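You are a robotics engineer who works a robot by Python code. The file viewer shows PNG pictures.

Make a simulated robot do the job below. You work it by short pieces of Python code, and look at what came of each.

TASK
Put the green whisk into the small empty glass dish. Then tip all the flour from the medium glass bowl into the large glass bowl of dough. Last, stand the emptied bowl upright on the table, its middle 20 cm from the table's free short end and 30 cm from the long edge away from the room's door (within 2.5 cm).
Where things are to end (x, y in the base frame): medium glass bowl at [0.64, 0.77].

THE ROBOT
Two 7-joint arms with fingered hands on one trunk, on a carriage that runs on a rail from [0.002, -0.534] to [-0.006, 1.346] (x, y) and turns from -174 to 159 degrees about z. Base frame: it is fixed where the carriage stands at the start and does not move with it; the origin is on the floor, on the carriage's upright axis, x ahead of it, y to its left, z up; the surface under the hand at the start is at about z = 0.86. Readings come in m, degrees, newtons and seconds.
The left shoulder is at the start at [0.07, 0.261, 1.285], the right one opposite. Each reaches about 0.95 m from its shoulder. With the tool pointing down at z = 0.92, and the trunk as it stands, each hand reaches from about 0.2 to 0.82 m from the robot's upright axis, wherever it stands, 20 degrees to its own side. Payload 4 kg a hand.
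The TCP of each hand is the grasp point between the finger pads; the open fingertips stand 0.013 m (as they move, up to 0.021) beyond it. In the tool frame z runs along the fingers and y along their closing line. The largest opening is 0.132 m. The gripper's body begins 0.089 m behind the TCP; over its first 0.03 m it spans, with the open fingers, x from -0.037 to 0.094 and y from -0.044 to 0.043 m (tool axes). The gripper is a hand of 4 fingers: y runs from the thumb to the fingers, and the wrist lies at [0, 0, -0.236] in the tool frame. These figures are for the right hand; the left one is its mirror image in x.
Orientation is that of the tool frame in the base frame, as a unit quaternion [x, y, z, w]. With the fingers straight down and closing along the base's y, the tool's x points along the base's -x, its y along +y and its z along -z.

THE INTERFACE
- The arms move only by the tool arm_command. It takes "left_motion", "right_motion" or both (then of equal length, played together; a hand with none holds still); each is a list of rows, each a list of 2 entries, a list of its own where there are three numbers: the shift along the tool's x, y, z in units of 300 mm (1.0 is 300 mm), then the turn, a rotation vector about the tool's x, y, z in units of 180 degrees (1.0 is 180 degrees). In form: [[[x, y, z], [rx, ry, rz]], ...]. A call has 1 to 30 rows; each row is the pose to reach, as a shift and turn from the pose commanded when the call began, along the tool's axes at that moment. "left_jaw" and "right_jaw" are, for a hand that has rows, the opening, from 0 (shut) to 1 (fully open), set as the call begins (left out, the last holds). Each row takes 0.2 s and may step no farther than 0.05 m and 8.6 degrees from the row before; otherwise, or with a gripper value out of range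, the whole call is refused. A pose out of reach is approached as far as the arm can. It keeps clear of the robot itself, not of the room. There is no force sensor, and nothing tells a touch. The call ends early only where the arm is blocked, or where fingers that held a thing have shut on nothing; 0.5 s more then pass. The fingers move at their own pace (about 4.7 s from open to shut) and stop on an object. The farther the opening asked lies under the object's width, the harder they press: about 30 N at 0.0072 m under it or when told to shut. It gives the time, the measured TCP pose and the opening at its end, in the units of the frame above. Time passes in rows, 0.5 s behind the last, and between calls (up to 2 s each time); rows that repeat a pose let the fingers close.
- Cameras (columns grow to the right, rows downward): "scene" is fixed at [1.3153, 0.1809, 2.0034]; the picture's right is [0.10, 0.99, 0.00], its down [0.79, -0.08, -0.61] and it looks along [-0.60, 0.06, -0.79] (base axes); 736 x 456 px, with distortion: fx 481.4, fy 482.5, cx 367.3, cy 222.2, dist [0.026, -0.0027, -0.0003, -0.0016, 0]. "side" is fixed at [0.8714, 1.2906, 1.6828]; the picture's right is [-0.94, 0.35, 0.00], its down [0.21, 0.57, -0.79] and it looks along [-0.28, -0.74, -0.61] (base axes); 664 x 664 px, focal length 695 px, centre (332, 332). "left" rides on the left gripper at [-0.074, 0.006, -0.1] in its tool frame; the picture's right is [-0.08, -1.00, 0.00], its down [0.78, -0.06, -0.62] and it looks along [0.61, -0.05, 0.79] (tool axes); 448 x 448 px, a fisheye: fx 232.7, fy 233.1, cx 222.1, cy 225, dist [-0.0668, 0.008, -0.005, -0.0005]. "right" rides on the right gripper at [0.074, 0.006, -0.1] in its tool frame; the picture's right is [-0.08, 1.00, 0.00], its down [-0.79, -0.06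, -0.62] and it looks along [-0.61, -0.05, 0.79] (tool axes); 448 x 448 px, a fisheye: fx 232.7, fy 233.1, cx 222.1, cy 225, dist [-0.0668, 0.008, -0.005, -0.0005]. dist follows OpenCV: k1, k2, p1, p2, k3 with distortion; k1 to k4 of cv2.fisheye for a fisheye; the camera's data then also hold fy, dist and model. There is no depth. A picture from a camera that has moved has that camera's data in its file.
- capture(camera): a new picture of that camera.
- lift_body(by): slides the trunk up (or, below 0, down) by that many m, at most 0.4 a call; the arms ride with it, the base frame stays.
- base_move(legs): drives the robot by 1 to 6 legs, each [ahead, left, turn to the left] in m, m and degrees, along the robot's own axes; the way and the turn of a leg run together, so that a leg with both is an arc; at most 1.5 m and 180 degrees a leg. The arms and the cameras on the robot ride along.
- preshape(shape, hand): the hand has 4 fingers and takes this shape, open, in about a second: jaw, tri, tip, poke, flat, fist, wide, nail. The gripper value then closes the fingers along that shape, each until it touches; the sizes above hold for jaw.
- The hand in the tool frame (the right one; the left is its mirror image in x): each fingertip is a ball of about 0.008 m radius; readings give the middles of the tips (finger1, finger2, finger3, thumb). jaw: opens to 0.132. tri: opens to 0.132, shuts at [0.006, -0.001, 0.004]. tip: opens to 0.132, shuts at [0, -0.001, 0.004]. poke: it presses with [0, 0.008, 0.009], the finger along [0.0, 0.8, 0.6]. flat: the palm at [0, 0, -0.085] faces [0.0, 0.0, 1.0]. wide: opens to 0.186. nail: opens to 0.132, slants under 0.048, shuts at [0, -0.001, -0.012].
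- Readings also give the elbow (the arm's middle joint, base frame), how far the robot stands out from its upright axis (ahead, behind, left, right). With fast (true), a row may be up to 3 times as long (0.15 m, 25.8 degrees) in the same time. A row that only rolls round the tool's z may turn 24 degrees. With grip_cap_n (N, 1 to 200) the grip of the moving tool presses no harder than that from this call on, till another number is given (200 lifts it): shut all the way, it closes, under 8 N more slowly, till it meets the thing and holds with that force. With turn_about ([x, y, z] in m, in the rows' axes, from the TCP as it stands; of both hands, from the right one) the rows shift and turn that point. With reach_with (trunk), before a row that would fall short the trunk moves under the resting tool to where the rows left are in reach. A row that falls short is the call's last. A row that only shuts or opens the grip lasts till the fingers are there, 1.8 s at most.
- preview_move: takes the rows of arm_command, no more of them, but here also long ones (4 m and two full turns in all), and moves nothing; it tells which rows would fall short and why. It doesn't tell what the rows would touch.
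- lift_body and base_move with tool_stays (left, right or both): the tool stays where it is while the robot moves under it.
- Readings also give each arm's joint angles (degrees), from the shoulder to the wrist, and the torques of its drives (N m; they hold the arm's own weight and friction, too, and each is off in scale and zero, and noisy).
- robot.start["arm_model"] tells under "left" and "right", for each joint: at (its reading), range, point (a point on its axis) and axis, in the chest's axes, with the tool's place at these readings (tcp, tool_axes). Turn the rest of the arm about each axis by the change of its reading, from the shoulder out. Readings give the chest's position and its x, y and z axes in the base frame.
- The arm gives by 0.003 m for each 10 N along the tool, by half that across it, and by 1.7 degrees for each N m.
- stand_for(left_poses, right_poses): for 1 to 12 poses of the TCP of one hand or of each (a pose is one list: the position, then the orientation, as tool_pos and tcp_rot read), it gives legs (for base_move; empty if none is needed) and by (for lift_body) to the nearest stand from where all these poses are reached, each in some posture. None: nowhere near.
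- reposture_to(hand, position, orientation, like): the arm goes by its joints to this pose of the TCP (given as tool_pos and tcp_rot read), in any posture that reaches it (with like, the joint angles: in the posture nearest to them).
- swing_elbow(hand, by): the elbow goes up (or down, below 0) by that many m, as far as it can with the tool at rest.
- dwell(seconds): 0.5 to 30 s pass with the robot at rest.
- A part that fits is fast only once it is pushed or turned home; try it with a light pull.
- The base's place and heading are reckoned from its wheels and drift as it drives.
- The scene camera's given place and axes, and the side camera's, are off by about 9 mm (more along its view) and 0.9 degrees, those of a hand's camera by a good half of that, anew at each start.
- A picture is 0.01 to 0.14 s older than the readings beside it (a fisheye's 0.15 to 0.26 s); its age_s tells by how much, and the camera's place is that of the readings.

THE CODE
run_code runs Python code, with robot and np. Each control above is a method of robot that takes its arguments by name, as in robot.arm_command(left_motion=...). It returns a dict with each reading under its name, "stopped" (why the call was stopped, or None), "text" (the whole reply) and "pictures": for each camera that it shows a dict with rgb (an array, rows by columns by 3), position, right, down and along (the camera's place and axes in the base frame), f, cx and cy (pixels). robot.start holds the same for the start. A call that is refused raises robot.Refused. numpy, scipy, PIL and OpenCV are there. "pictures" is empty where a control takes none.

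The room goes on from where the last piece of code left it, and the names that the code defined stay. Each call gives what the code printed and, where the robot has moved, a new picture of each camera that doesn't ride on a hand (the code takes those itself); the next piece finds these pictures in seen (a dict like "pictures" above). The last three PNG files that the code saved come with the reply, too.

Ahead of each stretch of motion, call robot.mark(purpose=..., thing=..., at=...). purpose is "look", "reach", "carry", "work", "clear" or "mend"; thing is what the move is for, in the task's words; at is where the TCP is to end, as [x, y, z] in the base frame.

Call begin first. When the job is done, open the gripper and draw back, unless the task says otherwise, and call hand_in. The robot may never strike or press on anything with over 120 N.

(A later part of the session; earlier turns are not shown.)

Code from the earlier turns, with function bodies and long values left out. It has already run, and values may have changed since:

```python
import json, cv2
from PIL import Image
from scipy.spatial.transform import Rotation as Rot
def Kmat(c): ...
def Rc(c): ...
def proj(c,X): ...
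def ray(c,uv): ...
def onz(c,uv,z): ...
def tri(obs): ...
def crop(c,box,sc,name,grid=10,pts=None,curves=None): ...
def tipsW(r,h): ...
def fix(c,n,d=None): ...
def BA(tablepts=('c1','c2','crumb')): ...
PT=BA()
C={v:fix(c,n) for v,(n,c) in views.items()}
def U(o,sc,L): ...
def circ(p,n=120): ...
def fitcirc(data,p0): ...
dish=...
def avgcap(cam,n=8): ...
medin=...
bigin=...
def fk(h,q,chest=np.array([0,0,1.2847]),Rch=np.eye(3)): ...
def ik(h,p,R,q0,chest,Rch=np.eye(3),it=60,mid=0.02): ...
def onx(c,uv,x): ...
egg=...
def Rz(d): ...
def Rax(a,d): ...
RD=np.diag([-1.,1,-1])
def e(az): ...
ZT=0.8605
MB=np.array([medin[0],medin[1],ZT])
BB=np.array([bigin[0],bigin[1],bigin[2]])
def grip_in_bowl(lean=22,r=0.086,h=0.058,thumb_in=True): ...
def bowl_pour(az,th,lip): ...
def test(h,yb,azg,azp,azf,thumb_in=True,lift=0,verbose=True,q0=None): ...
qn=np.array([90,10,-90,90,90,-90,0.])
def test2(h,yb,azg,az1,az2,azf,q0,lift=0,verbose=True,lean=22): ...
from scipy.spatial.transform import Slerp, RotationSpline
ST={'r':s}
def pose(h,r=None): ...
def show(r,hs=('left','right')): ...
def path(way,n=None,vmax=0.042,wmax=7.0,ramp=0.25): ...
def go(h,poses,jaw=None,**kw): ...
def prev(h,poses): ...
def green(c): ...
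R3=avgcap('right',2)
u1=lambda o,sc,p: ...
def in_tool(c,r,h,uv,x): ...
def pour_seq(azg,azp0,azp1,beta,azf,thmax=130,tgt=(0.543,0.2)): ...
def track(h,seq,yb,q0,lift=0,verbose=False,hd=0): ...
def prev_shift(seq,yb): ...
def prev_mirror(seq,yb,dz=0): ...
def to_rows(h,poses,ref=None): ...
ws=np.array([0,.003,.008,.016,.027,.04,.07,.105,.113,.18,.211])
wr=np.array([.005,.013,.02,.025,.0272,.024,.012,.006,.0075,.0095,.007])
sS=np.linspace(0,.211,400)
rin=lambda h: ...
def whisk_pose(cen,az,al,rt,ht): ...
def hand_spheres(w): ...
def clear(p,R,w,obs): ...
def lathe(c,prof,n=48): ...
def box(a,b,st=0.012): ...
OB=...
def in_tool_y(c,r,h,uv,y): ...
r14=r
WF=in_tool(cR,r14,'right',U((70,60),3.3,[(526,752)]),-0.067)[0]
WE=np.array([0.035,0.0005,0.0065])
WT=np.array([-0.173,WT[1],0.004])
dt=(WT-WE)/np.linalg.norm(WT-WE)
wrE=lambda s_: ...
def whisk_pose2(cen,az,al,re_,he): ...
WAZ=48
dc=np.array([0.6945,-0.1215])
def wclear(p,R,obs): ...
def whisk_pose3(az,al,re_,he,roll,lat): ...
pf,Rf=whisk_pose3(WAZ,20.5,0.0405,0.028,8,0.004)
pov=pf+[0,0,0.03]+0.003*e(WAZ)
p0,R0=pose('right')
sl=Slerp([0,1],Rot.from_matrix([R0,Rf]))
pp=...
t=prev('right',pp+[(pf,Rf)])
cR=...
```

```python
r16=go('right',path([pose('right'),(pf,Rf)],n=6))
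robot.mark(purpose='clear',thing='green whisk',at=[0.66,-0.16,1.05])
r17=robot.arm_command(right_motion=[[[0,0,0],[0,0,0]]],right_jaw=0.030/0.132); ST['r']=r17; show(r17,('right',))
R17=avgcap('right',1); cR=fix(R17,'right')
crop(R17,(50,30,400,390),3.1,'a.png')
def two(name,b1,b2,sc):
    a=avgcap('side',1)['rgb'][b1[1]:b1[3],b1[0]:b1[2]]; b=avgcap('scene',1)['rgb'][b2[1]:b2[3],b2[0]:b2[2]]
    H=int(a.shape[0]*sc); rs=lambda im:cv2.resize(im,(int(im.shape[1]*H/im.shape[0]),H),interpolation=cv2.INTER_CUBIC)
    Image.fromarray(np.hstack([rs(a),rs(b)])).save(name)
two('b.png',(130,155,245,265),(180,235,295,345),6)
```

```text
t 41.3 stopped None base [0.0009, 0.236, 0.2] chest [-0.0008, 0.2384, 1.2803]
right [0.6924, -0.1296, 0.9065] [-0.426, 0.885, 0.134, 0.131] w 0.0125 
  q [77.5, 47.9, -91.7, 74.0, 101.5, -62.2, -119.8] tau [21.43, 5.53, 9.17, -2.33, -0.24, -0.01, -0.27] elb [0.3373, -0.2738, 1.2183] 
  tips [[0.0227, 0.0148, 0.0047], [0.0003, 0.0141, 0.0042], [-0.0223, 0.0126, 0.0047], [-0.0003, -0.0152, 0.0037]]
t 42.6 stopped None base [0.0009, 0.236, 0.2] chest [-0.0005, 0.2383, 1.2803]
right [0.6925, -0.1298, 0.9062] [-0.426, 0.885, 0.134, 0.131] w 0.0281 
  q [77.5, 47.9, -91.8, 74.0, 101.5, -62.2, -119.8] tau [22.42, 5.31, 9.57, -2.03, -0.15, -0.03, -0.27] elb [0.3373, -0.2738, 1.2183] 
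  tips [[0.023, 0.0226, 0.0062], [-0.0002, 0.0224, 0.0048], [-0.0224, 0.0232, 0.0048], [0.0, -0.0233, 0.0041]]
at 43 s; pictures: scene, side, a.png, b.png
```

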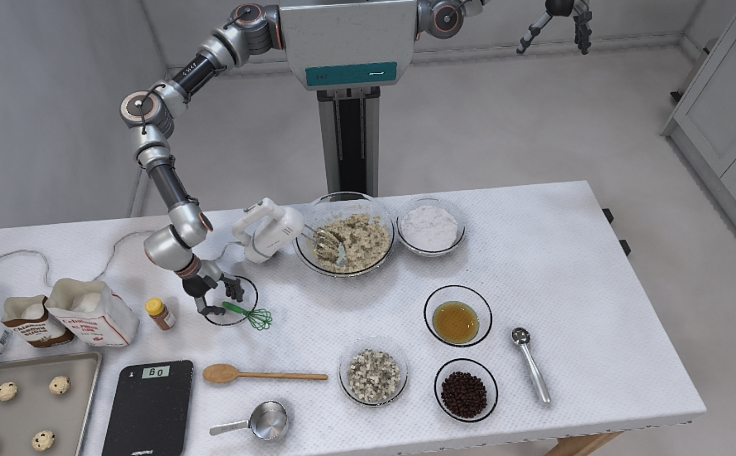

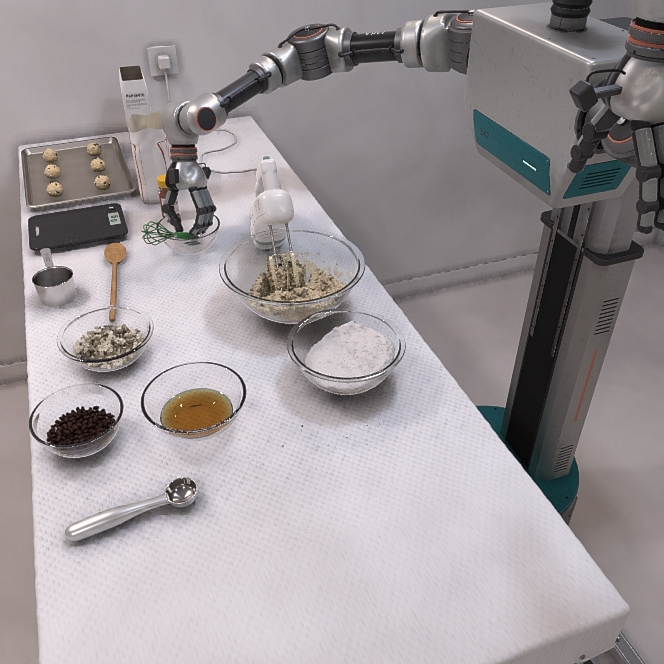

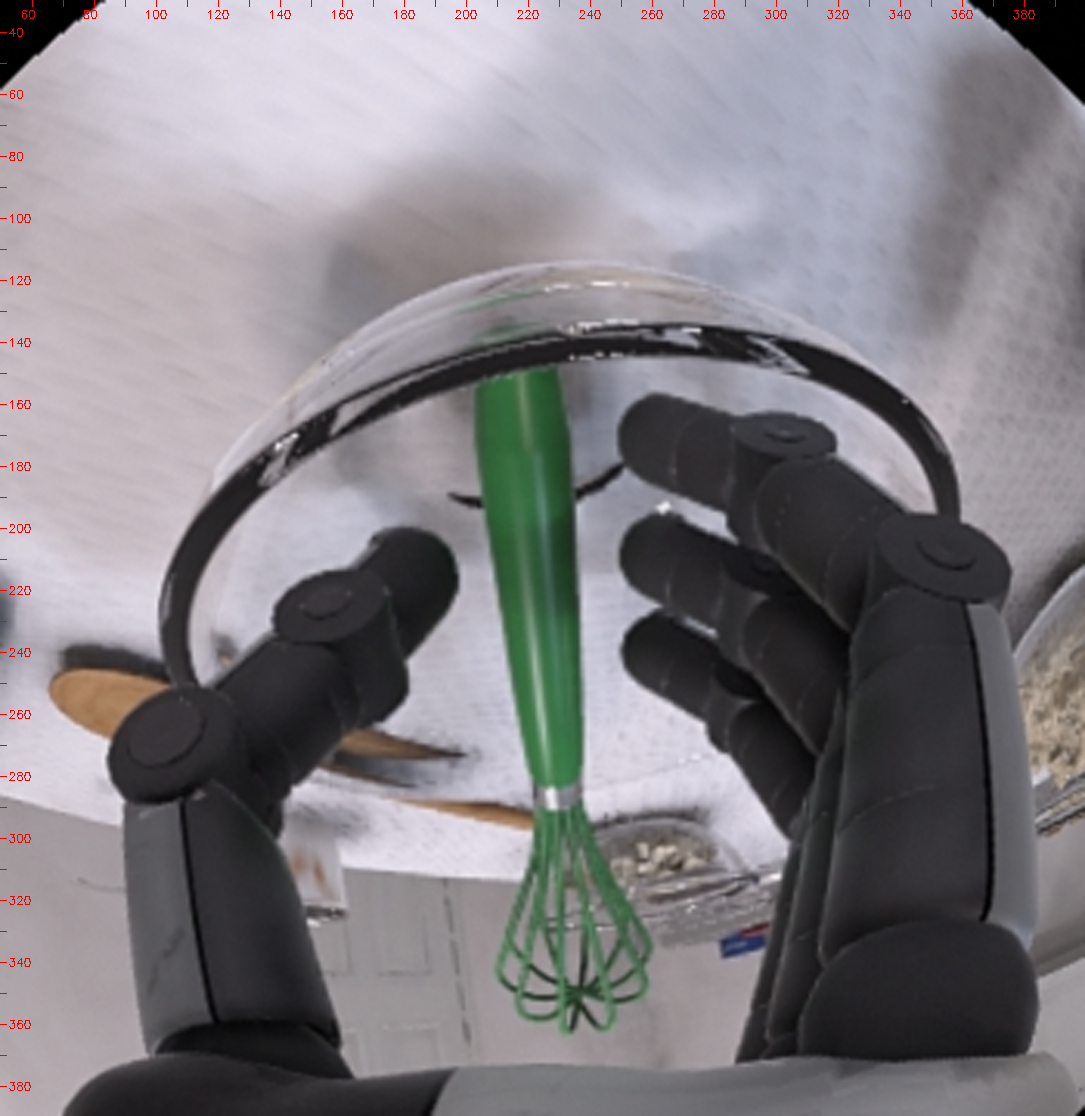

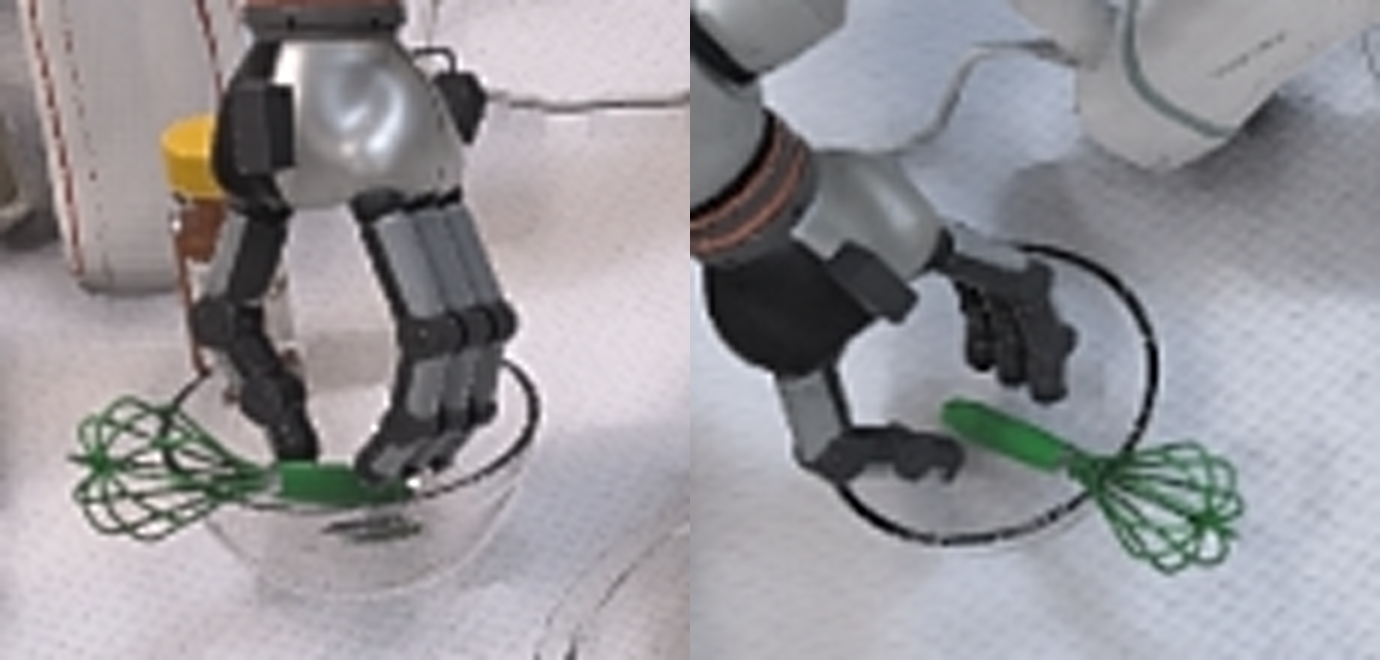

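```python
ybnow=ST['r']['robot x, y, heading'][1]
OB['big']=lathe(BB,[(.104,.141),(.104,.131),(.09,.128),(.07,.12),(.05,.108),(.025,.09)],90)
OB['egg']=lathe(egg,[(.061,.085),(.04,.075),(.02,.06)],48)
OB2={k:OB[k] for k in ('mixer','big','egg')}
def prev_shift(seq,yb,dz=0,pre=True):
    ps=[(p+[0,ybnow-yb,-dz],R) for n,p,R in seq]
    if pre: ps=[(np.array([.58,ybnow-.25,1.15]),Rz(0)@RD)]+ps
    try: t=robot.preview_move(right_motion=to_rows('right',ps))['text'].split('\n')[0]
    except robot.Refused as ex: t='REFUSED '+str(ex)
    return t[:160].replace('right hand would fall short: ','').replace('(1 is at the shoulder)','')
for cfg in ((70,65,50,0),(70,65,42,0),(70,60,35,0),(80,65,40,15)):
    seq=pour_seq(*cfg,195,tgt=(0.538,0.205))
    print(cfg,{k:min(clear(p,R,0.003,OB2)[k] for n,p,R in seq) for k in OB2})
    for yb in (0.58,0.65,0.72):
        for dz in (-0.06,0,0.06):
            print('  ',yb,dz,track('right',seq,yb,qn,lift=dz),prev_shift(seq[:17],yb,dz))
```

```text
(70, 65, 50, 0) {'mixer': 0.0219, 'big': 0.0723, 'egg': 0.1229}
   0.58 -0.06 ('x', 'p115') every row is in reach
   0.58 0 ('x', 'p115') row 12, 13, 14 (row 12: joint 3, 5 at its end ; short by 0.013 m and 6.0 degrees; another posture of the arm 
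   0.58 0.06 ('x', 'p115') row 12 (row 12: joint 5 at its end ; short by 0.043 m and 21.0 degrees; another posture of the arm reaches th
   0.65 -0.06 ('x', 'p115') every row is in reach
   0.65 0 ('x', 'p115') every row is in reach
   0.65 0.06 ('x', 'p115') row 12, 13, 14, 15 (row 12: joint 5 at its end ; short by 0.047 m and 23.0 degrees; another posture of the ar
   0.72 -0.06 ('x', 'p115') every row is in reach
   0.72 0 ('x', 'p115') row 13 (row 13: joint 1, 3, 5 at its end ; short by 0.007 m and 4.0 degrees; another posture of the arm reach
   0.72 0.06 ('x', 'p100') row 12, 13, 14, 15 (row 12: joint 5 at its end ; short by 0.05 m and 24.0 degrees; another posture of the arm
(70, 65, 42, 0) {'mixer': 0.0378, 'big': 0.0745, 'egg': 0.1229}
   0.58 -0.06 (0.0, 1, 66) every row is in reach
   0.58 0 ('x', 'p115') row 13, 14, 15, 16, 17, 18 (row 13: joint 3, 5 at its end ; short by 0.036 m and 19.0 degrees; another postur
   0.58 0.06 (0.0, 5, 77) row 12, 13, 14, 15 (row 12: joint 3, 5 at its end ; short by 0.032 m and 15.0 degrees; another posture of the
   0.65 -0.06 (0.0, 4, 54) every row is in reach
   0.65 0 (0.003, 0, 60) every row is in reach
   0.65 0.06 ('x', 'p115') row 12, 13, 14, 15 (row 12: joint 3, 5 at its end ; short by 0.015 m and 7.0 degrees; another posture of the 
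   0.72 -0.06 (0.0, 0, 48) every row is in reach
   0.72 0 (0.014, 0, 58) every row is in reach
   0.72 0.06 ('x', 'p115') row 12, 15, 16, 17, 18 (row 12: joint 3, 5 at its end ; short by 0.012 m and 5.0 degrees; another posture of 
(70, 60, 35, 0) {'mixer': 0.0539, 'big': 0.0767, 'egg': 0.1229}
   0.58 -0.06 ('x', 'p20') every row is in reach
   0.58 0 ('x', 'p115') row 12, 13, 15, 17, 18 (row 12: joint 3 at its end ; short by 0.043 m and 21.0 degrees; another posture of th
   0.58 0.06 (0.0, 3, 84) row 11 (row 11: the arm can't take that pose from this posture; short by 0.016 m and 7.0 degrees; another posture of the arm reache
   0.65 -0.06 (0.0, 3, 61) every row is in reach
   0.65 0 (0.0, 2, 68) every row is in reach
   0.65 0.06 (0.012, 0, 75) every row is in reach
   0.72 -0.06 (0.0, 5, 50) every row is in reach
   0.72 0 (0.0, 4, 56) every row is in reach
   0.72 0.06 (0.0, 0, 60) every row is in reach
(80, 65, 40, 15) {'mixer': 0.0719, 'big': 0.0748, 'egg': 0.134}
   0.58 -0.06 ('x', 'p115') row 12, 16, 17, 18 (row 12: joint 3 at its end ; short by 0.021 m and 11.0 degrees; another posture of the ar
   0.58 0 ('x', 'p100') row 12, 13, 14, 15 (row 12: joint 3 at its end ; short by 0.048 m and 23.0 degrees; another posture of the ar
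   0.58 0.06 (0.0, 9, 94) every row is in reach
   0.65 -0.06 (0.0, 5, 70) every row is in reach
   0.65 0 (0.0, 11, 75) every row is in reach
   0.65 0.06 (0.0, 2, 74) every row is in reach
   0.72 -0.06 (0.0, 6, 58) every row is in reach
   0.72 0 (0.0, 4, 63) every row is in reach
   0.72 0.06 (0.0, 0, 70) every row is in reach
at 43 s; pictures: scene, side
```

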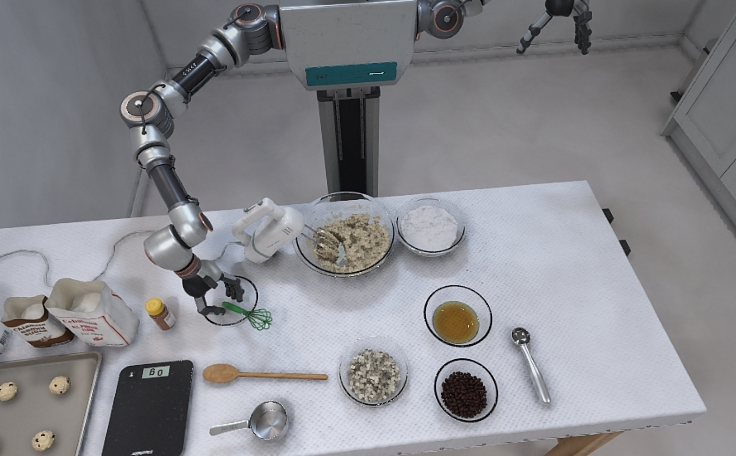

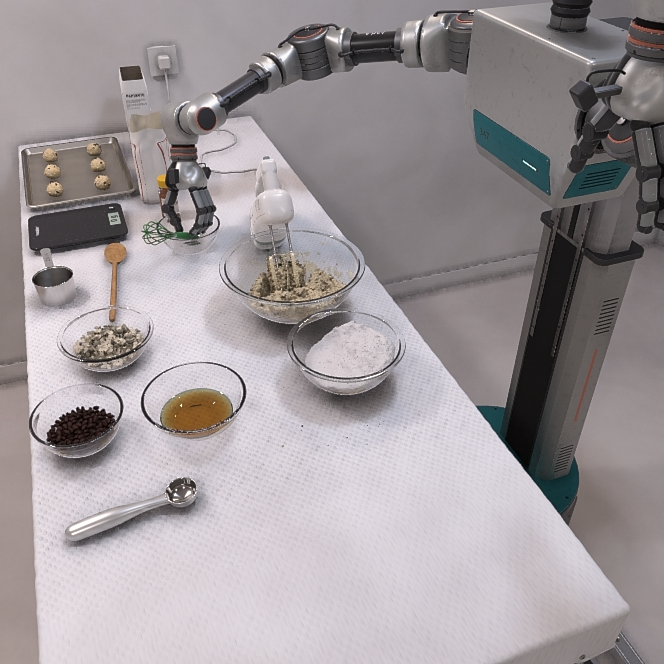

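```python
for cfg in ((70,55,35,0),(70,50,15,0),(70,50,0,0),(80,50,20,30)):
    for dz in (-.1,0,.1):
        print(cfg,dz,prev_mirror(pour_seq(*cfg,165)[:16],0.237,dz))
for dz in (-.06,-.12):
  for yb in (0.68,):
    print(yb,dz); track('right',pour_seq(70,65,38,0,195,tgt=(0.538,0.205)),yb,qn,lift=dz,verbose=True)
```

```text
(70, 55, 35, 0) -0.1 row 12, 13, 14, 15 (row 12: the arm would meet the robot's body; short by 0.03 m and 18.0 degrees; another posture of the
(70, 55, 35, 0) 0 row 12, 13, 14, 15 (row 12: the arm would meet the robot's body; short by 0.029 m and 17.0 degrees; another posture of th
(70, 55, 35, 0) 0.1 row 12, 13, 14, 15 (row 12: joint 2, 6 at its end ; short by 0.032 m and 18.0 degrees; another post
(70, 50, 15, 0) -0.1 row 13, 14 (row 13: the arm would meet the robot's body; short by 0.044 m and 25.0 degrees; another posture of the arm re
(70, 50, 15, 0) 0 row 12, 13, 14 (row 12: the arm would meet the robot's body; short by 0.008 m and 4.0 degrees; another posture of the arm
(70, 50, 15, 0) 0.1 row 12, 13, 14 (row 12: joint 2, 3, 6 at its end ; short by 0.014 m and 6.0 degrees; another postur
(70, 50, 0, 0) -0.1 row 13, 14 (row 13: the arm would meet the robot's body; short by 0.03 m and 17.0 degrees; another posture of the arm rea
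(70, 50, 0, 0) 0 row 13, 14 (row 13: the arm would meet the robot's body; short by 0.043 m and 24.0 degrees; another posture of the arm re
(70, 50, 0, 0) 0.1 every row is in reach
(80, 50, 20, 30) -0.1 row 12, 13, 14, 15 (row 12: joint 6, 7 at its end ; short by 0.021 m and 12.0 degrees; another post
(80, 50, 20, 30) 0 row 12, 13, 14, 15 (row 12: joint 6, 7 at its end ; short by 0.037 m and 20.0 degrees; another post
(80, 50, 20, 30) 0.1 every row is in reach
0.68 -0.06
pre [ 108.    5. -119.   86.  113. -106.    2.] 0.0 0.0 elb [0.43 0.41 1.32] wr [0.62 0.67 1.19]
grip [  97.    9. -120.   89.  102. -101.    5.] 0.0 0.0 elb [0.44 0.39 1.25] wr [0.6  0.64 1.09]
lift [ 112.    6. -118.   88.  116. -106.    2.] 0.0 0.0 elb [0.42 0.41 1.34] wr [0.6  0.67 1.22]
p10 [ 109.   13. -116.   74.  107. -105.  -13.] 0.0 0.0 elb [0.42 0.36 1.33] wr [0.69 0.57 1.27]
p20 [ 110.   22. -111.   80.  106. -101.  -12.] 0.0 0.0 elb [0.41 0.31 1.33] wr [0.68 0.51 1.3 ]
p35 [ 110.   34. -103.   83.  105.  -96.  -10.] 0.0 0.0 elb [0.38 0.24 1.32] wr [0.67 0.41 1.34]
p50 [108.  47. -94.  89. 103. -89.  -6.] 0.0 0.0 elb [0.34 0.17 1.3 ] wr [0.64 0.32 1.36]
p70 [101.  68. -83. 105. 100. -72.  -2.] 0.0 0.0 elb [0.24 0.09 1.26] wr [0.54 0.21 1.35]
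p85 [ 91.  85. -76. 116. 103. -49.  -7.] 0.0 0.0 elb [0.14 0.05 1.23] wr [0.46 0.14 1.3 ]
p100 [ 91.  98. -83. 119. 131. -27. -38.] 0.0 0.0 elb [0.05 0.05 1.22] wr [0.39 0.09 1.23]
p115 [ 142.  113. -129.  115.  153.  -33.  -69.] 0.0 0.0 elb [0.01 0.07 1.11] wr [0.35 0.06 1.14]
p130 [ 165.  138. -136.  110.  150.  -48.  -74.] 0.0 0.0 elb [0.02 0.16 0.96] wr [0.33 0.05 1.05]
p115 [ 149.  117. -132.  116.  144.  -34.  -61.] 0.0 0.0 elb [0.01 0.08 1.08] wr [0.35 0.06 1.14]
p85 [111.  85. -97. 116. 105. -47.  -8.] 0.0 0.0 elb [0.13 0.05 1.24] wr [0.46 0.14 1.3 ]
p50 [108.  47. -95.  89. 103. -89.  -6.] 0.0 0.0 elb [0.34 0.17 1.3 ] wr [0.64 0.32 1.36]
p20 [ 109.   22. -109.   80.  105. -102.  -12.] 0.0 0.0 elb [0.41 0.31 1.33] wr [0.68 0.51 1.3 ]
c [ 109.    6. -119.   77.  113. -109.   -4.] 0.0 0.0 elb [0.43 0.4  1.32] wr [0.66 0.64 1.22]
c [ 114.   -2. -117.   98.  101. -100.  -17.] 0.0 0.0 elb [0.41 0.46 1.36] wr [0.51 0.76 1.22]
c [ 115.   -1. -114.  116.   78.  -90.  -35.] 0.0 0.0 elb [0.41 0.45 1.37] wr [0.4  0.77 1.22]
c [ 105.   11. -110.  122.   52.  -75.  -74.] 0.0 0.0 elb [0.43 0.38 1.3 ] wr [0.41 0.71 1.22]
set [  82.   11. -111.  116.   32.  -79.  -77.] 0.0 0.0 elb [0.44 0.37 1.16] wr [0.41 0.71 1.09]
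0.68 -0.12
pre [ 115.    5. -119.   86.  118. -108.   -1.] 0.0 0.0 elb [0.42 0.42 1.3 ] wr [0.62 0.67 1.19]
grip [ 105.    9. -120.   91.  109. -103.    4.] 0.0 0.0 elb [0.43 0.39 1.24] wr [0.6  0.64 1.09]
lift [ 118.    5. -118.   87.  121. -109.   -1.] 0.0 0.0 elb [0.41 0.41 1.32] wr [0.61 0.67 1.22]
p10 [ 115.   12. -116.   71.  112. -108.  -17.] 0.0 0.0 elb [0.41 0.37 1.3 ] wr [0.69 0.57 1.27]
p20 [ 116.   20. -111.   76.  111. -104.  -15.] 0.0 0.0 elb [0.4  0.32 1.31] wr [0.68 0.51 1.3 ]
p35 [ 115.   32. -104.   78.  110. -100.  -12.] 0.0 0.0 elb [0.37 0.25 1.3 ] wr [0.67 0.41 1.34]
p50 [114.  44. -95.  84. 108. -93.  -8.] 0.0 0.0 elb [0.34 0.18 1.28] wr [0.64 0.32 1.36]
p70 [109.  65. -83. 100. 104. -78.  -2.] 0.0 0.0 elb [0.25 0.09 1.22] wr [0.54 0.21 1.35]
p85 [ 99.  82. -75. 113. 106. -57.  -5.] 0.0 0.0 elb [0.15 0.05 1.18] wr [0.46 0.14 1.3 ]
p100 [ 95.  97. -77. 118. 125. -33. -27.] 0.0 0.0 elb [0.06 0.05 1.17] wr [0.39 0.09 1.23]
p115 [ 134.  109. -116.  116.  153.  -31.  -61.] 0.0 0.0 elb [0.01 0.06 1.08] wr [0.35 0.06 1.14]
p130 [ 164.  133. -132.  114.  150.  -42.  -68.] 0.0 0.0 elb [0.03 0.13 0.93] wr [0.33 0.05 1.05]
p115 [ 143.  111. -122.  117.  145.  -32.  -54.] 0.0 0.0 elb [0.02 0.06 1.06] wr [0.35 0.06 1.14]
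p85 [113.  82. -90. 113. 107. -55.  -6.] 0.0 0.0 elb [0.15 0.05 1.19] wr [0.46 0.14 1.3 ]
p50 [113.  44. -94.  84. 107. -94.  -7.] 0.0 0.0 elb [0.34 0.18 1.27] wr [0.64 0.32 1.36]
p20 [ 115.   21. -110.   76.  110. -105.  -15.] 0.0 0.0 elb [0.4  0.32 1.3 ] wr [0.68 0.51 1.3 ]
c [ 115.    6. -120.   76.  118. -112.   -7.] 0.0 0.0 elb [0.42 0.41 1.3 ] wr [0.66 0.64 1.22]
c [ 121.   -2. -115.   97.  106. -101.  -21.] 0.0 0.0 elb [0.39 0.46 1.34] wr [0.51 0.76 1.22]
c [ 122.    0. -110.  116.   86.  -90.  -40.] 0.0 0.0 elb [0.39 0.45 1.35] wr [0.4  0.77 1.22]
c [ 112.   12. -105.  122.   61.  -75.  -77.] 0.0 0.0 elb [0.42 0.37 1.29] wr [0.41 0.71 1.22]
set [  91.   11. -110.  120.   40.  -79.  -75.] 0.0 0.0 elb [0.44 0.37 1.16] wr [0.41 0.71 1.09]
at 43 s; pictures: scene, side
```

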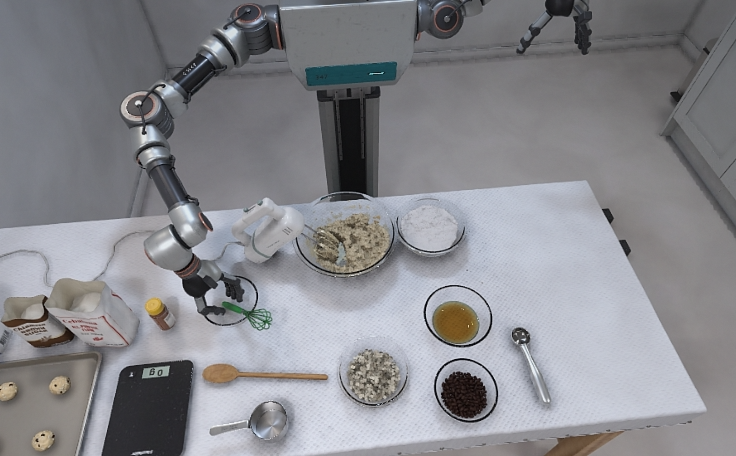

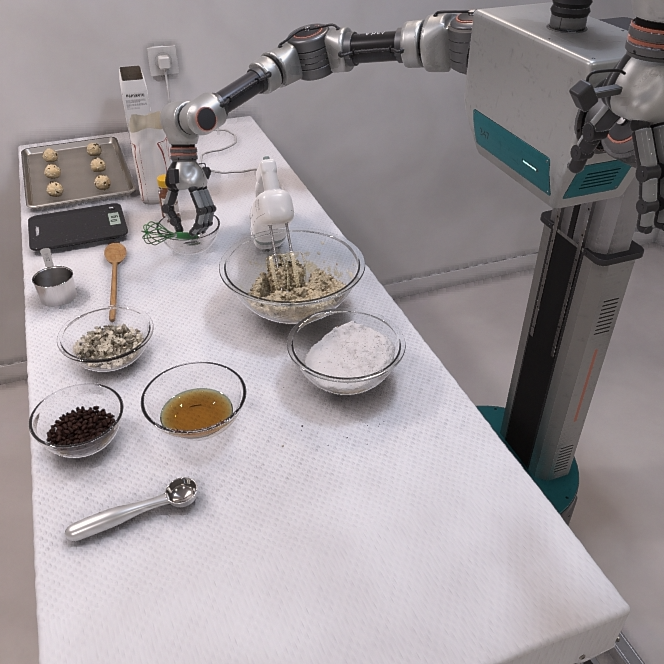

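```python
AZG=68; gp,gR=grip_in_bowl(41,r=0.087,h=0.052); pgb=MB+Rz(AZG)@gp; Rgb=Rz(AZG)@gR; print(pgb)
p0,R0=pose('right'); sl=Slerp([0,1],Rot.from_matrix([R0,Rgb]))
up=np.array([0,0,1.]); up=up-R0[:,1]*(up@R0[:,1]); up/=np.linalg.norm(up)
pp=path([(p0,R0),(p0+0.05*up,R0),(np.array([0.68,-0.10,1.08]),sl(.25).as_matrix()),(np.array([0.635,-0.02,1.18]),sl(.55).as_matrix()),(np.array([0.59,0.09,1.19]),sl(.8).as_matrix())],vmax=0.034); print(len(pp))
print({k:min(clear(p,R,0.03,OB)[k] for p,R in pp) for k in OB},[clear(p,R,0.03,OB)['dish'] for p,R in pp[:5]])
t=prev('right',pp)
if 'every row' in t['text']:
    robot.mark(purpose='clear',thing='green whisk',at=[0.59,0.09,1.19])
    r18=go('right',pp)
    R18=avgcap('right',2); crop(R18,(0,0,448,448),2.3,'a.png')
    two('b.png',(130,175,235,265),(190,255,295,345),7)
```

```text
[0.5559 0.501  0.9125]
18
{'dish': 0.0063, 'jar': 0.0596, 'bag': 0.1048, 'mixer': 0.0588, 'big': 0.1549, 'egg': 0.3681} [0.0063, 0.0107, 0.0221, 0.0388, 0.0664]
every row is in reach
right fingertips at the last pose, as now bent (base frame): [[0.57, 0.108, 1.172], [0.593, 0.106, 1.173], [0.616, 0.103, 1.172], [0.589, 0.066, 1.197]]
t 46.6 stopped None base [0.0009, 0.236, 0.2] chest [-0.0006, 0.2382, 1.2804]
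right [0.5897, 0.0877, 1.1902] [0.052, 0.964, -0.257, -0.03] w 0.0283 
  q [120.5, 10.2, -115.1, 87.5, 115.0, -104.0, -17.1] tau [22.0, 4.85, 7.78, -6.14, -0.6, -0.54, -0.34] elb [0.3984, -0.0588, 1.4589] 
  tips [[0.023, 0.0226, 0.0062], [-0.0002, 0.0224, 0.0048], [-0.0224, 0.0232, 0.0048], [0.0, -0.0233, 0.0041]]
at 47 s; pictures: scene, side, a.png, b.png
```

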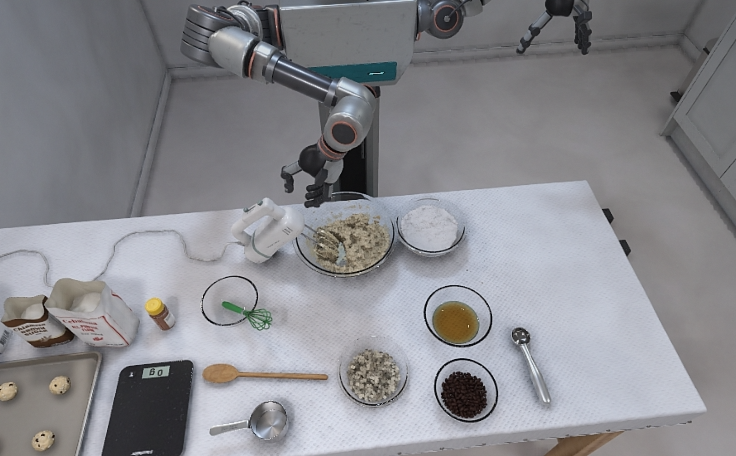

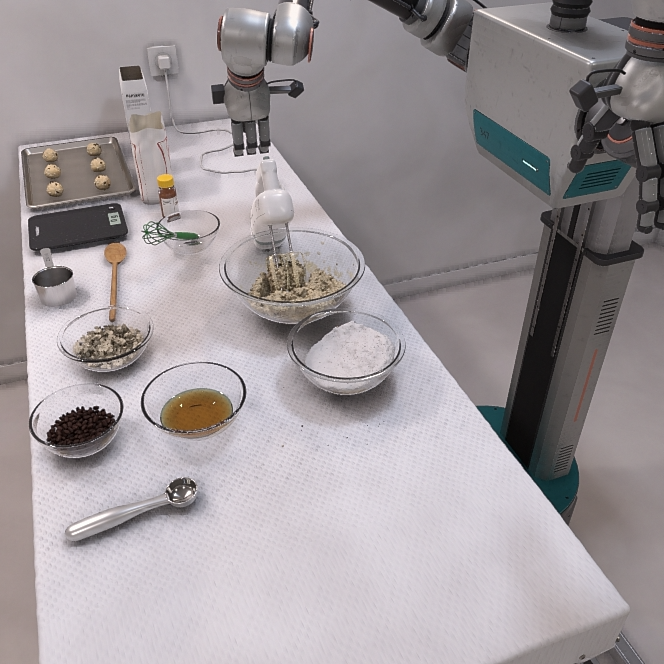

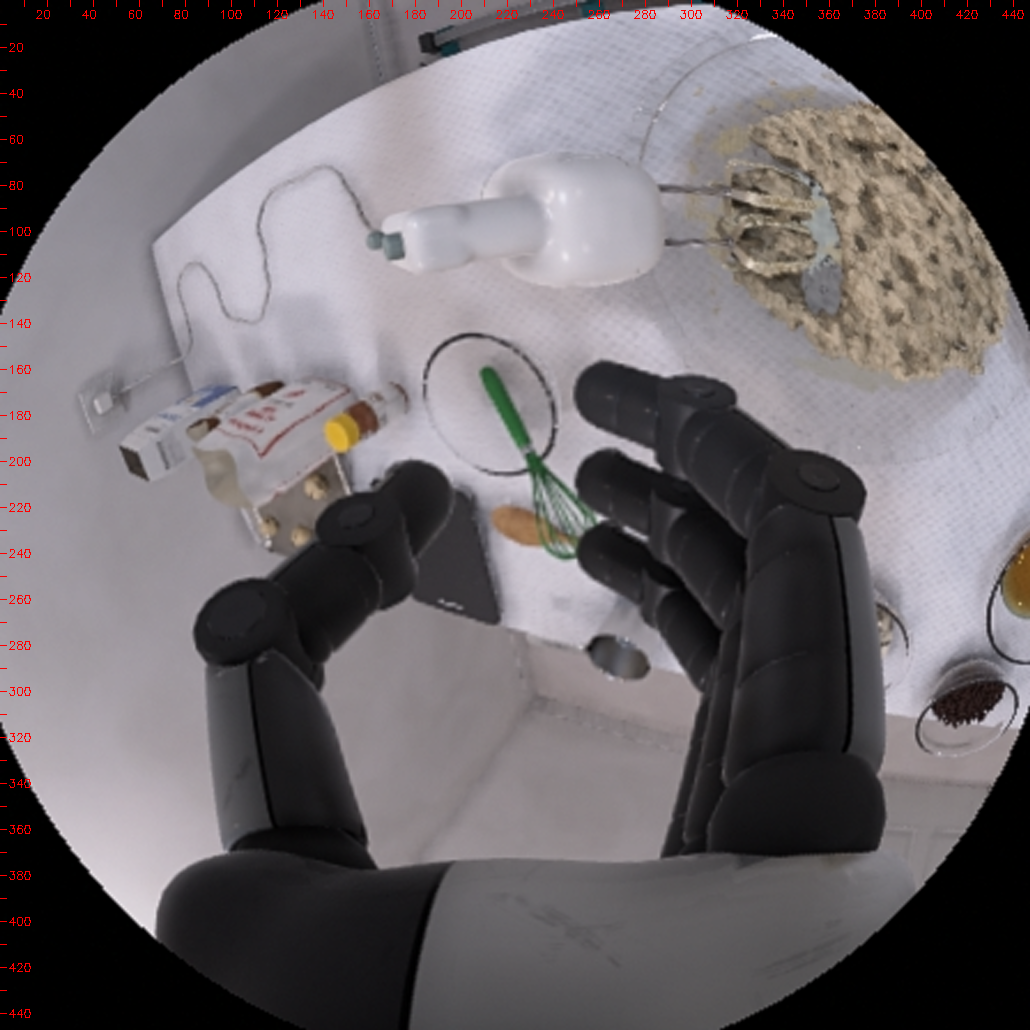

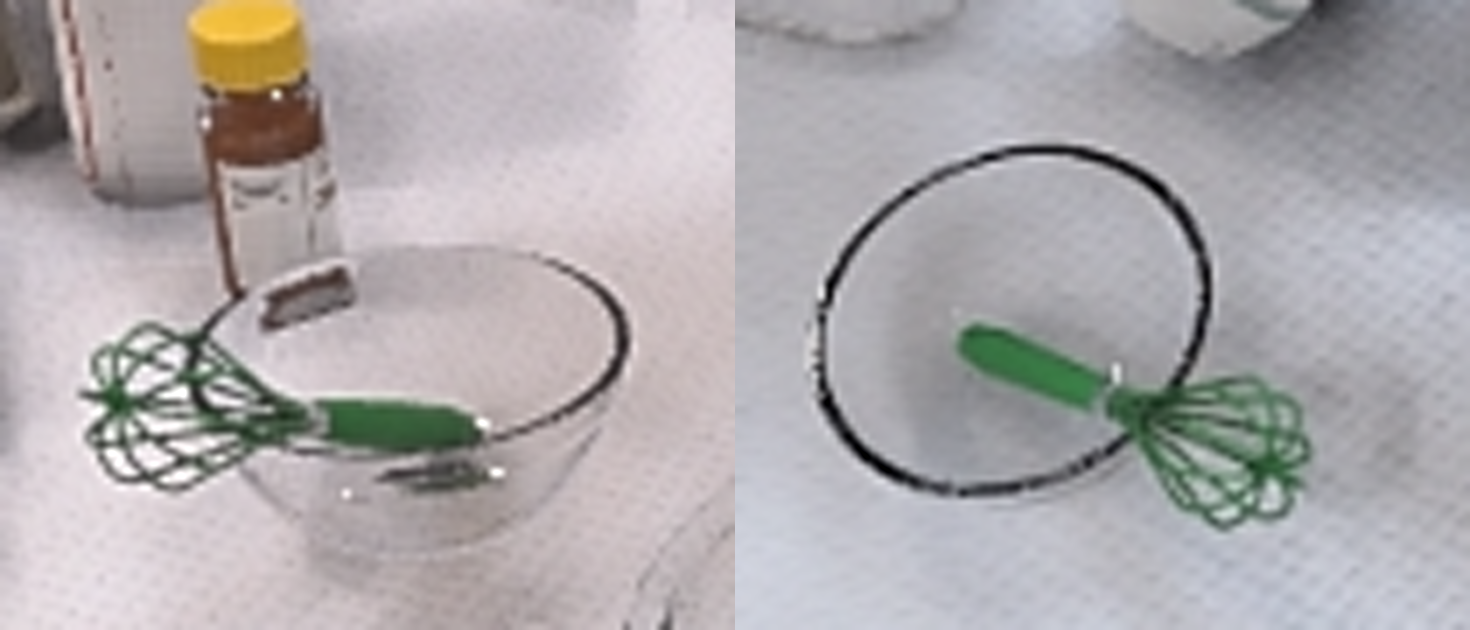

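```python
robot.mark(purpose='reach',thing='medium glass bowl',at=[float(x) for x in pgb])
r19=robot.base_move(legs=[[0,0.44,0]]); ST['r']=r19; show(r19,('right',))
R19=avgcap('right',2)
r20=robot.lift_body(by=-0.08); ST['r']=r20; show(r20)
R20=avgcap('right',3); cR=fix(R20,'right'); S20={'side':avgcap('side',3),'scene':avgcap('scene',3)}
crop(R20,(150,0,448,240),4,'a.png',curves=[proj(cR,circ(p)) for p in (medin,bigin,egg)],pts=proj(cR,[PT['crumb'],PT['btn'],PT['cap']]))
T=tipsW(r20,'right')
crop(S20['side'],(270,240,450,410),6,'b.png',curves=[proj(C['side'],circ(medin))],pts=proj(C['side'],T))
crop(S20['scene'],(380,140,540,270),7,'c.png',curves=[proj(C['scene'],circ(medin))],pts=proj(C['scene'],T))
```

```text
t 49.9 stopped None base [0.0032, 0.6841, 0.3] chest [-0.0039, 0.6819, 1.2801]
right [0.5893, 0.5327, 1.1912] [0.051, 0.965, -0.257, -0.029] w 0.0283 
  q [120.5, 10.2, -115.1, 87.5, 115.0, -104.0, -17.1] tau [22.41, 4.44, 7.63, -6.06, -0.57, -0.64, -0.27] elb [0.3978, 0.3859, 1.4577] 
  tips [[0.023, 0.0226, 0.0062], [-0.0002, 0.0224, 0.0048], [-0.0224, 0.0232, 0.0048], [0.0, -0.0233, 0.0041]]
t 51.5 stopped None base [0.0032, 0.6841, 0.3] chest [-0.0031, 0.6813, 1.2011]
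left [0.3061, 1.1631, 1.2505] [-0.004, 1.0, -0.001, 0.0] w 0.132 
  q [26.5, 124.3, -6.8, 106.1, -53.5, 101.7, -80.2] tau [3.95, 12.63, 5.79, -3.12, 0.74, -0.17, 0.15] elb [-0.0034, 1.2534, 1.4007] 
  tips [[-0.0227, 0.0741, 0.0053], [0.0, 0.0736, 0.0055], [0.0229, 0.0741, 0.0048], [0.0, -0.0762, 0.0046]]
right [0.5889, 0.5326, 1.1099] [0.051, 0.965, -0.257, -0.029] w 0.0283 
  q [120.5, 10.2, -115.1, 87.5, 115.0, -104.0, -17.1] tau [21.78, 4.27, 7.26, -5.6, -0.62, -0.52, -0.29] elb [0.399, 0.3878, 1.3759] 
  tips [[0.023, 0.0226, 0.0062], [-0.0002, 0.0224, 0.0048], [-0.0224, 0.0232, 0.0048], [0.0, -0.0233, 0.0041]]
at 51 s; pictures: scene, side, a.png, b.png, c.png
```

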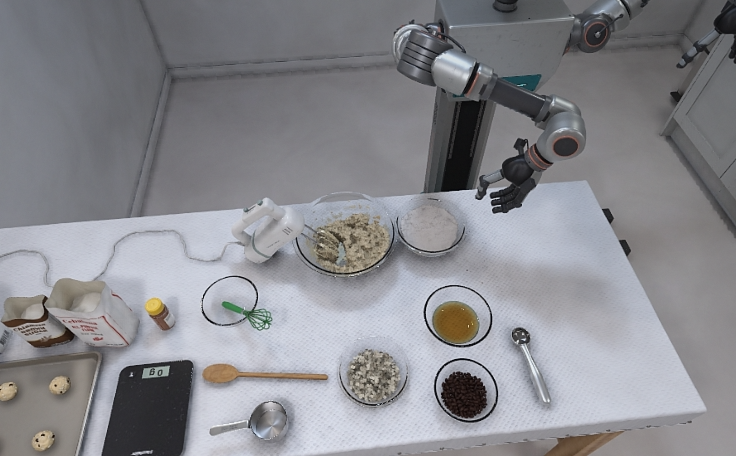

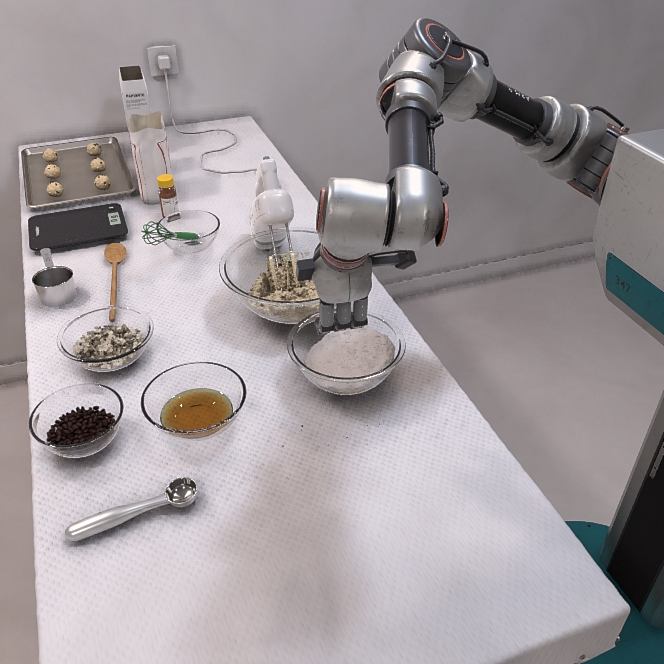

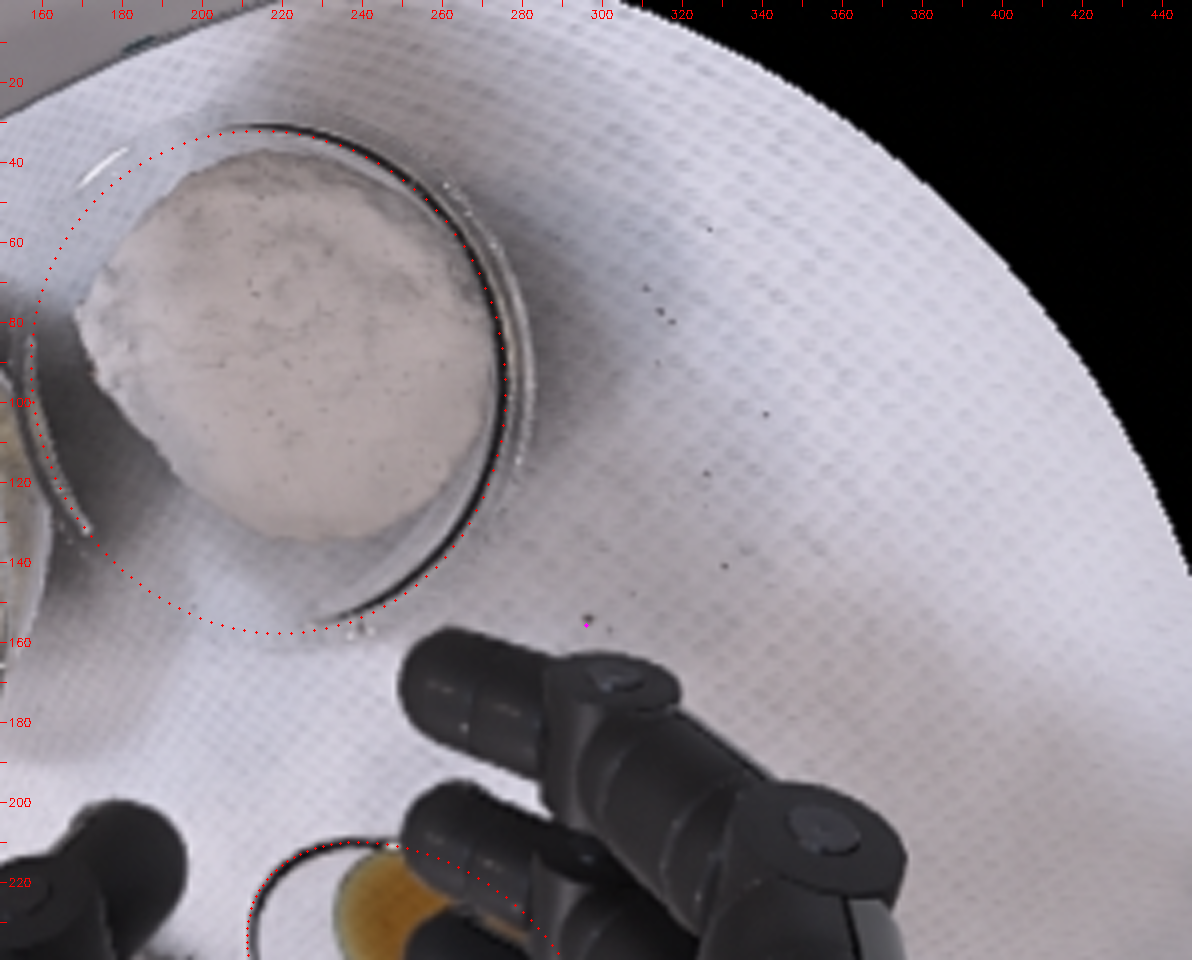

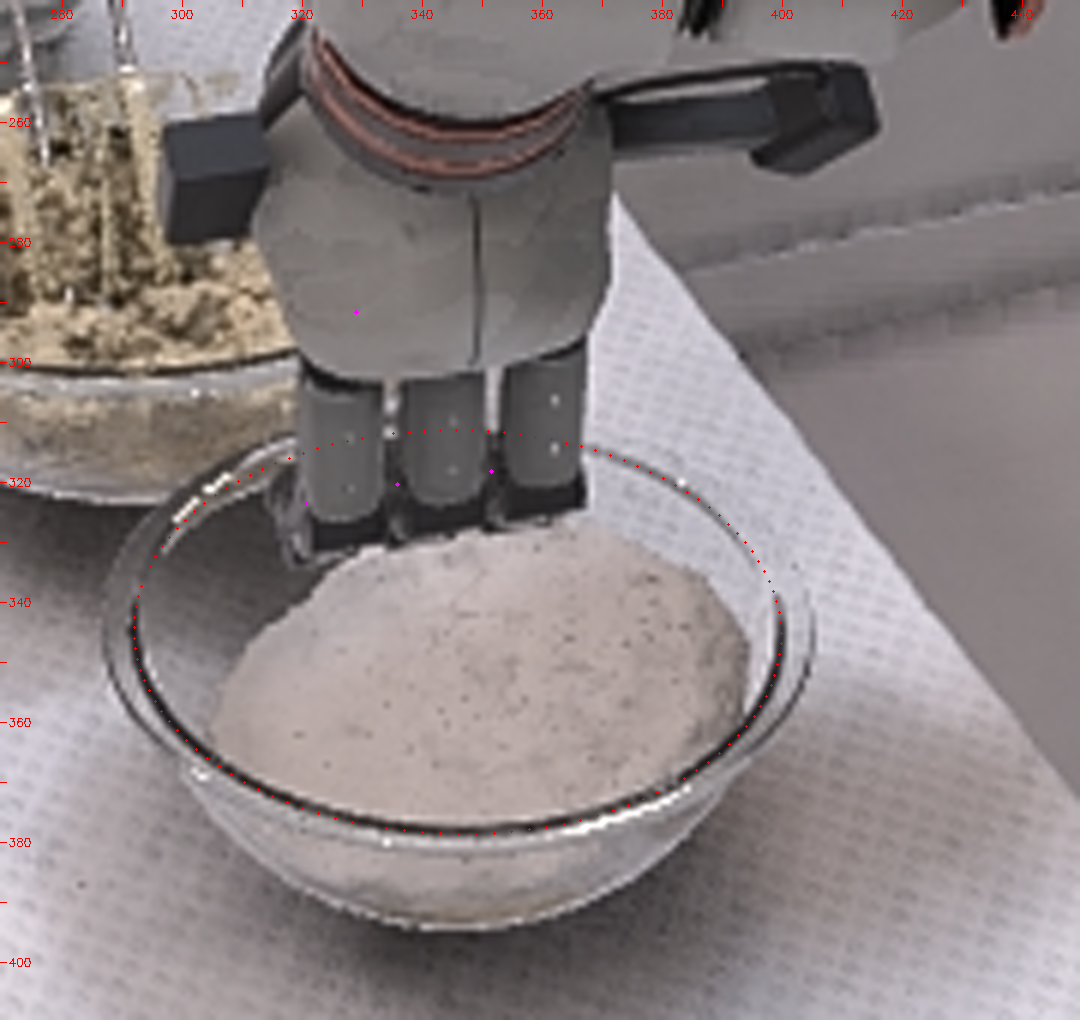

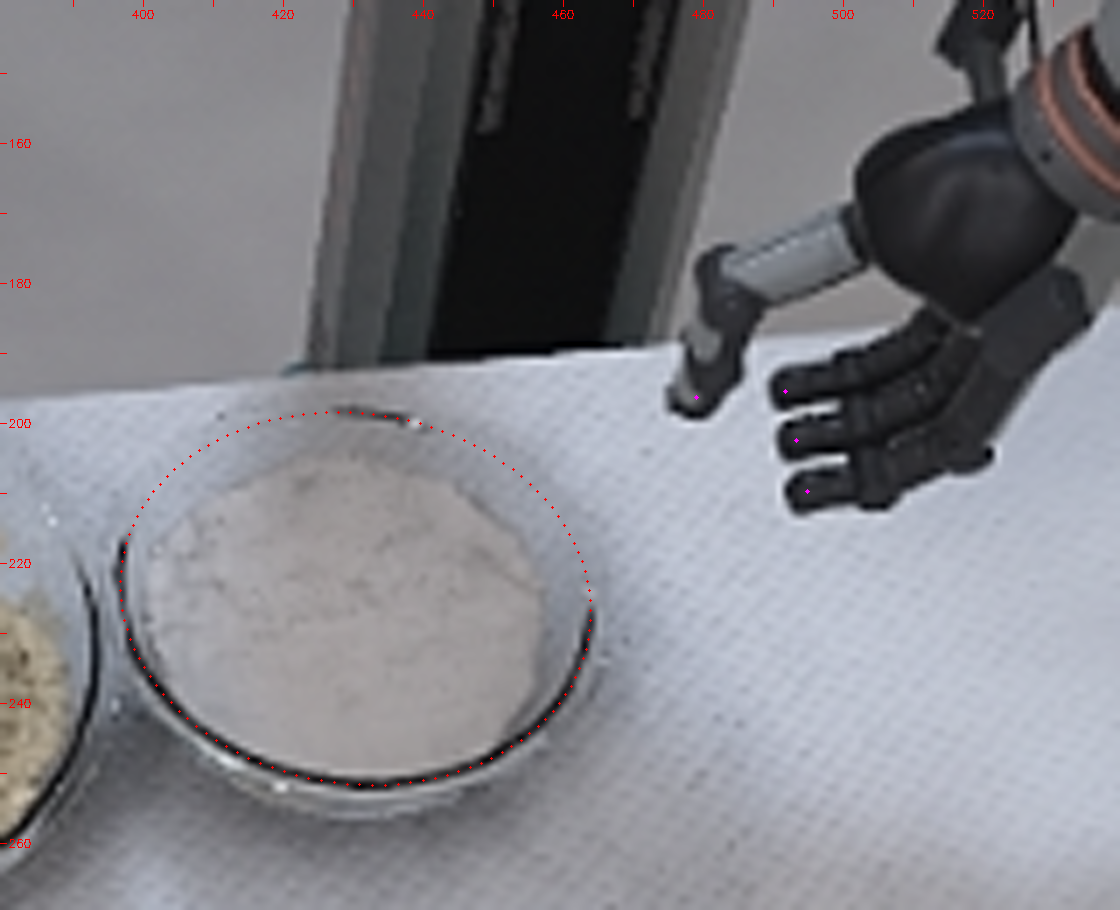

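```python
prof=[(0.0,.045),(0.007,.055),(0.0135,.062),(0.0255,.073),(0.0375,.081),(0.05,.087),(0.062,.091),(0.074,.094)]
c2=fix(R3,'right')
crop(R3,(0,250,90,350),11,'a.png',grid=5,curves=[proj(c2,circ([MB[0],MB[1],ZT+h,r_],90)) for h,r_ in prof+[(0.078,.1005)]])
sil=U((150,0),4,[(536,380),(531,310),(510,245),(531,440)])
for z in np.arange(0.885,0.94,0.006):
    X=onz(cR,sil,z); print(round(z-ZT,3),np.hypot(X[:,0]-MB[0]+.002,X[:,1]-MB[1]).round(4))
fe=U((385,185),12,[(875,462),(860,560),(855,630),(830,680),(800,725)])
rin_m=lambda h:np.interp(h,[p[0] for p in prof],[p[1] for p in prof])-0.0045
for cam,uvs in ((C['scene'],fe),(cR,U((150,0),4,[(470,450),(430,505),(370,535),(280,538),(190,490),(120,405),(76,318),(130,230),(200,168),(280,152)]))):
  for uv in uvs:
    hs=np.arange(0.078,0.0,-0.001); X=np.vstack([onz(cam,uv,ZT+h) for h in hs]); d=np.hypot(X[:,0]-MB[0],X[:,1]-MB[1])-rin_m(hs)
    k=np.argmax(d>0); print('az',np.degrees(np.arctan2(X[k,1]-MB[1],X[k,0]-MB[0])).round(),'h',hs[k].round(3))
crop(R3,(0,250,90,350),11,'b.png',grid=5)
```

```text
0.024 [0.0872 0.0888 0.0924 0.0892]
0.03 [0.0889 0.0905 0.0937 0.0905]
0.036 [0.0905 0.0921 0.095  0.092 ]
0.042 [0.0922 0.0937 0.0964 0.0934]
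0.048 [0.0939 0.0954 0.0978 0.0948]
0.054 [0.0956 0.097  0.0991 0.0963]
0.06 [0.0972 0.0987 0.1005 0.0978]
0.066 [0.0989 0.1003 0.102  0.0993]
0.073 [0.1006 0.1019 0.1034 0.1008]
0.079 [0.1023 0.1036 0.1048 0.1023]
az 99.0 h 0.054
az 86.0 h 0.04
az 73.0 h 0.037
az 63.0 h 0.033
az 53.0 h 0.029
az 58.0 h 0.028
az 36.0 h 0.029
az 12.0 h 0.028
az -19.0 h 0.03
az -54.0 h 0.034
az -89.0 h 0.043
az -118.0 h 0.061
az -147.0 h 0.056
az -175.0 h 0.061
az 163.0 h 0.062
at 51 s; pictures: a.png, b.png
```

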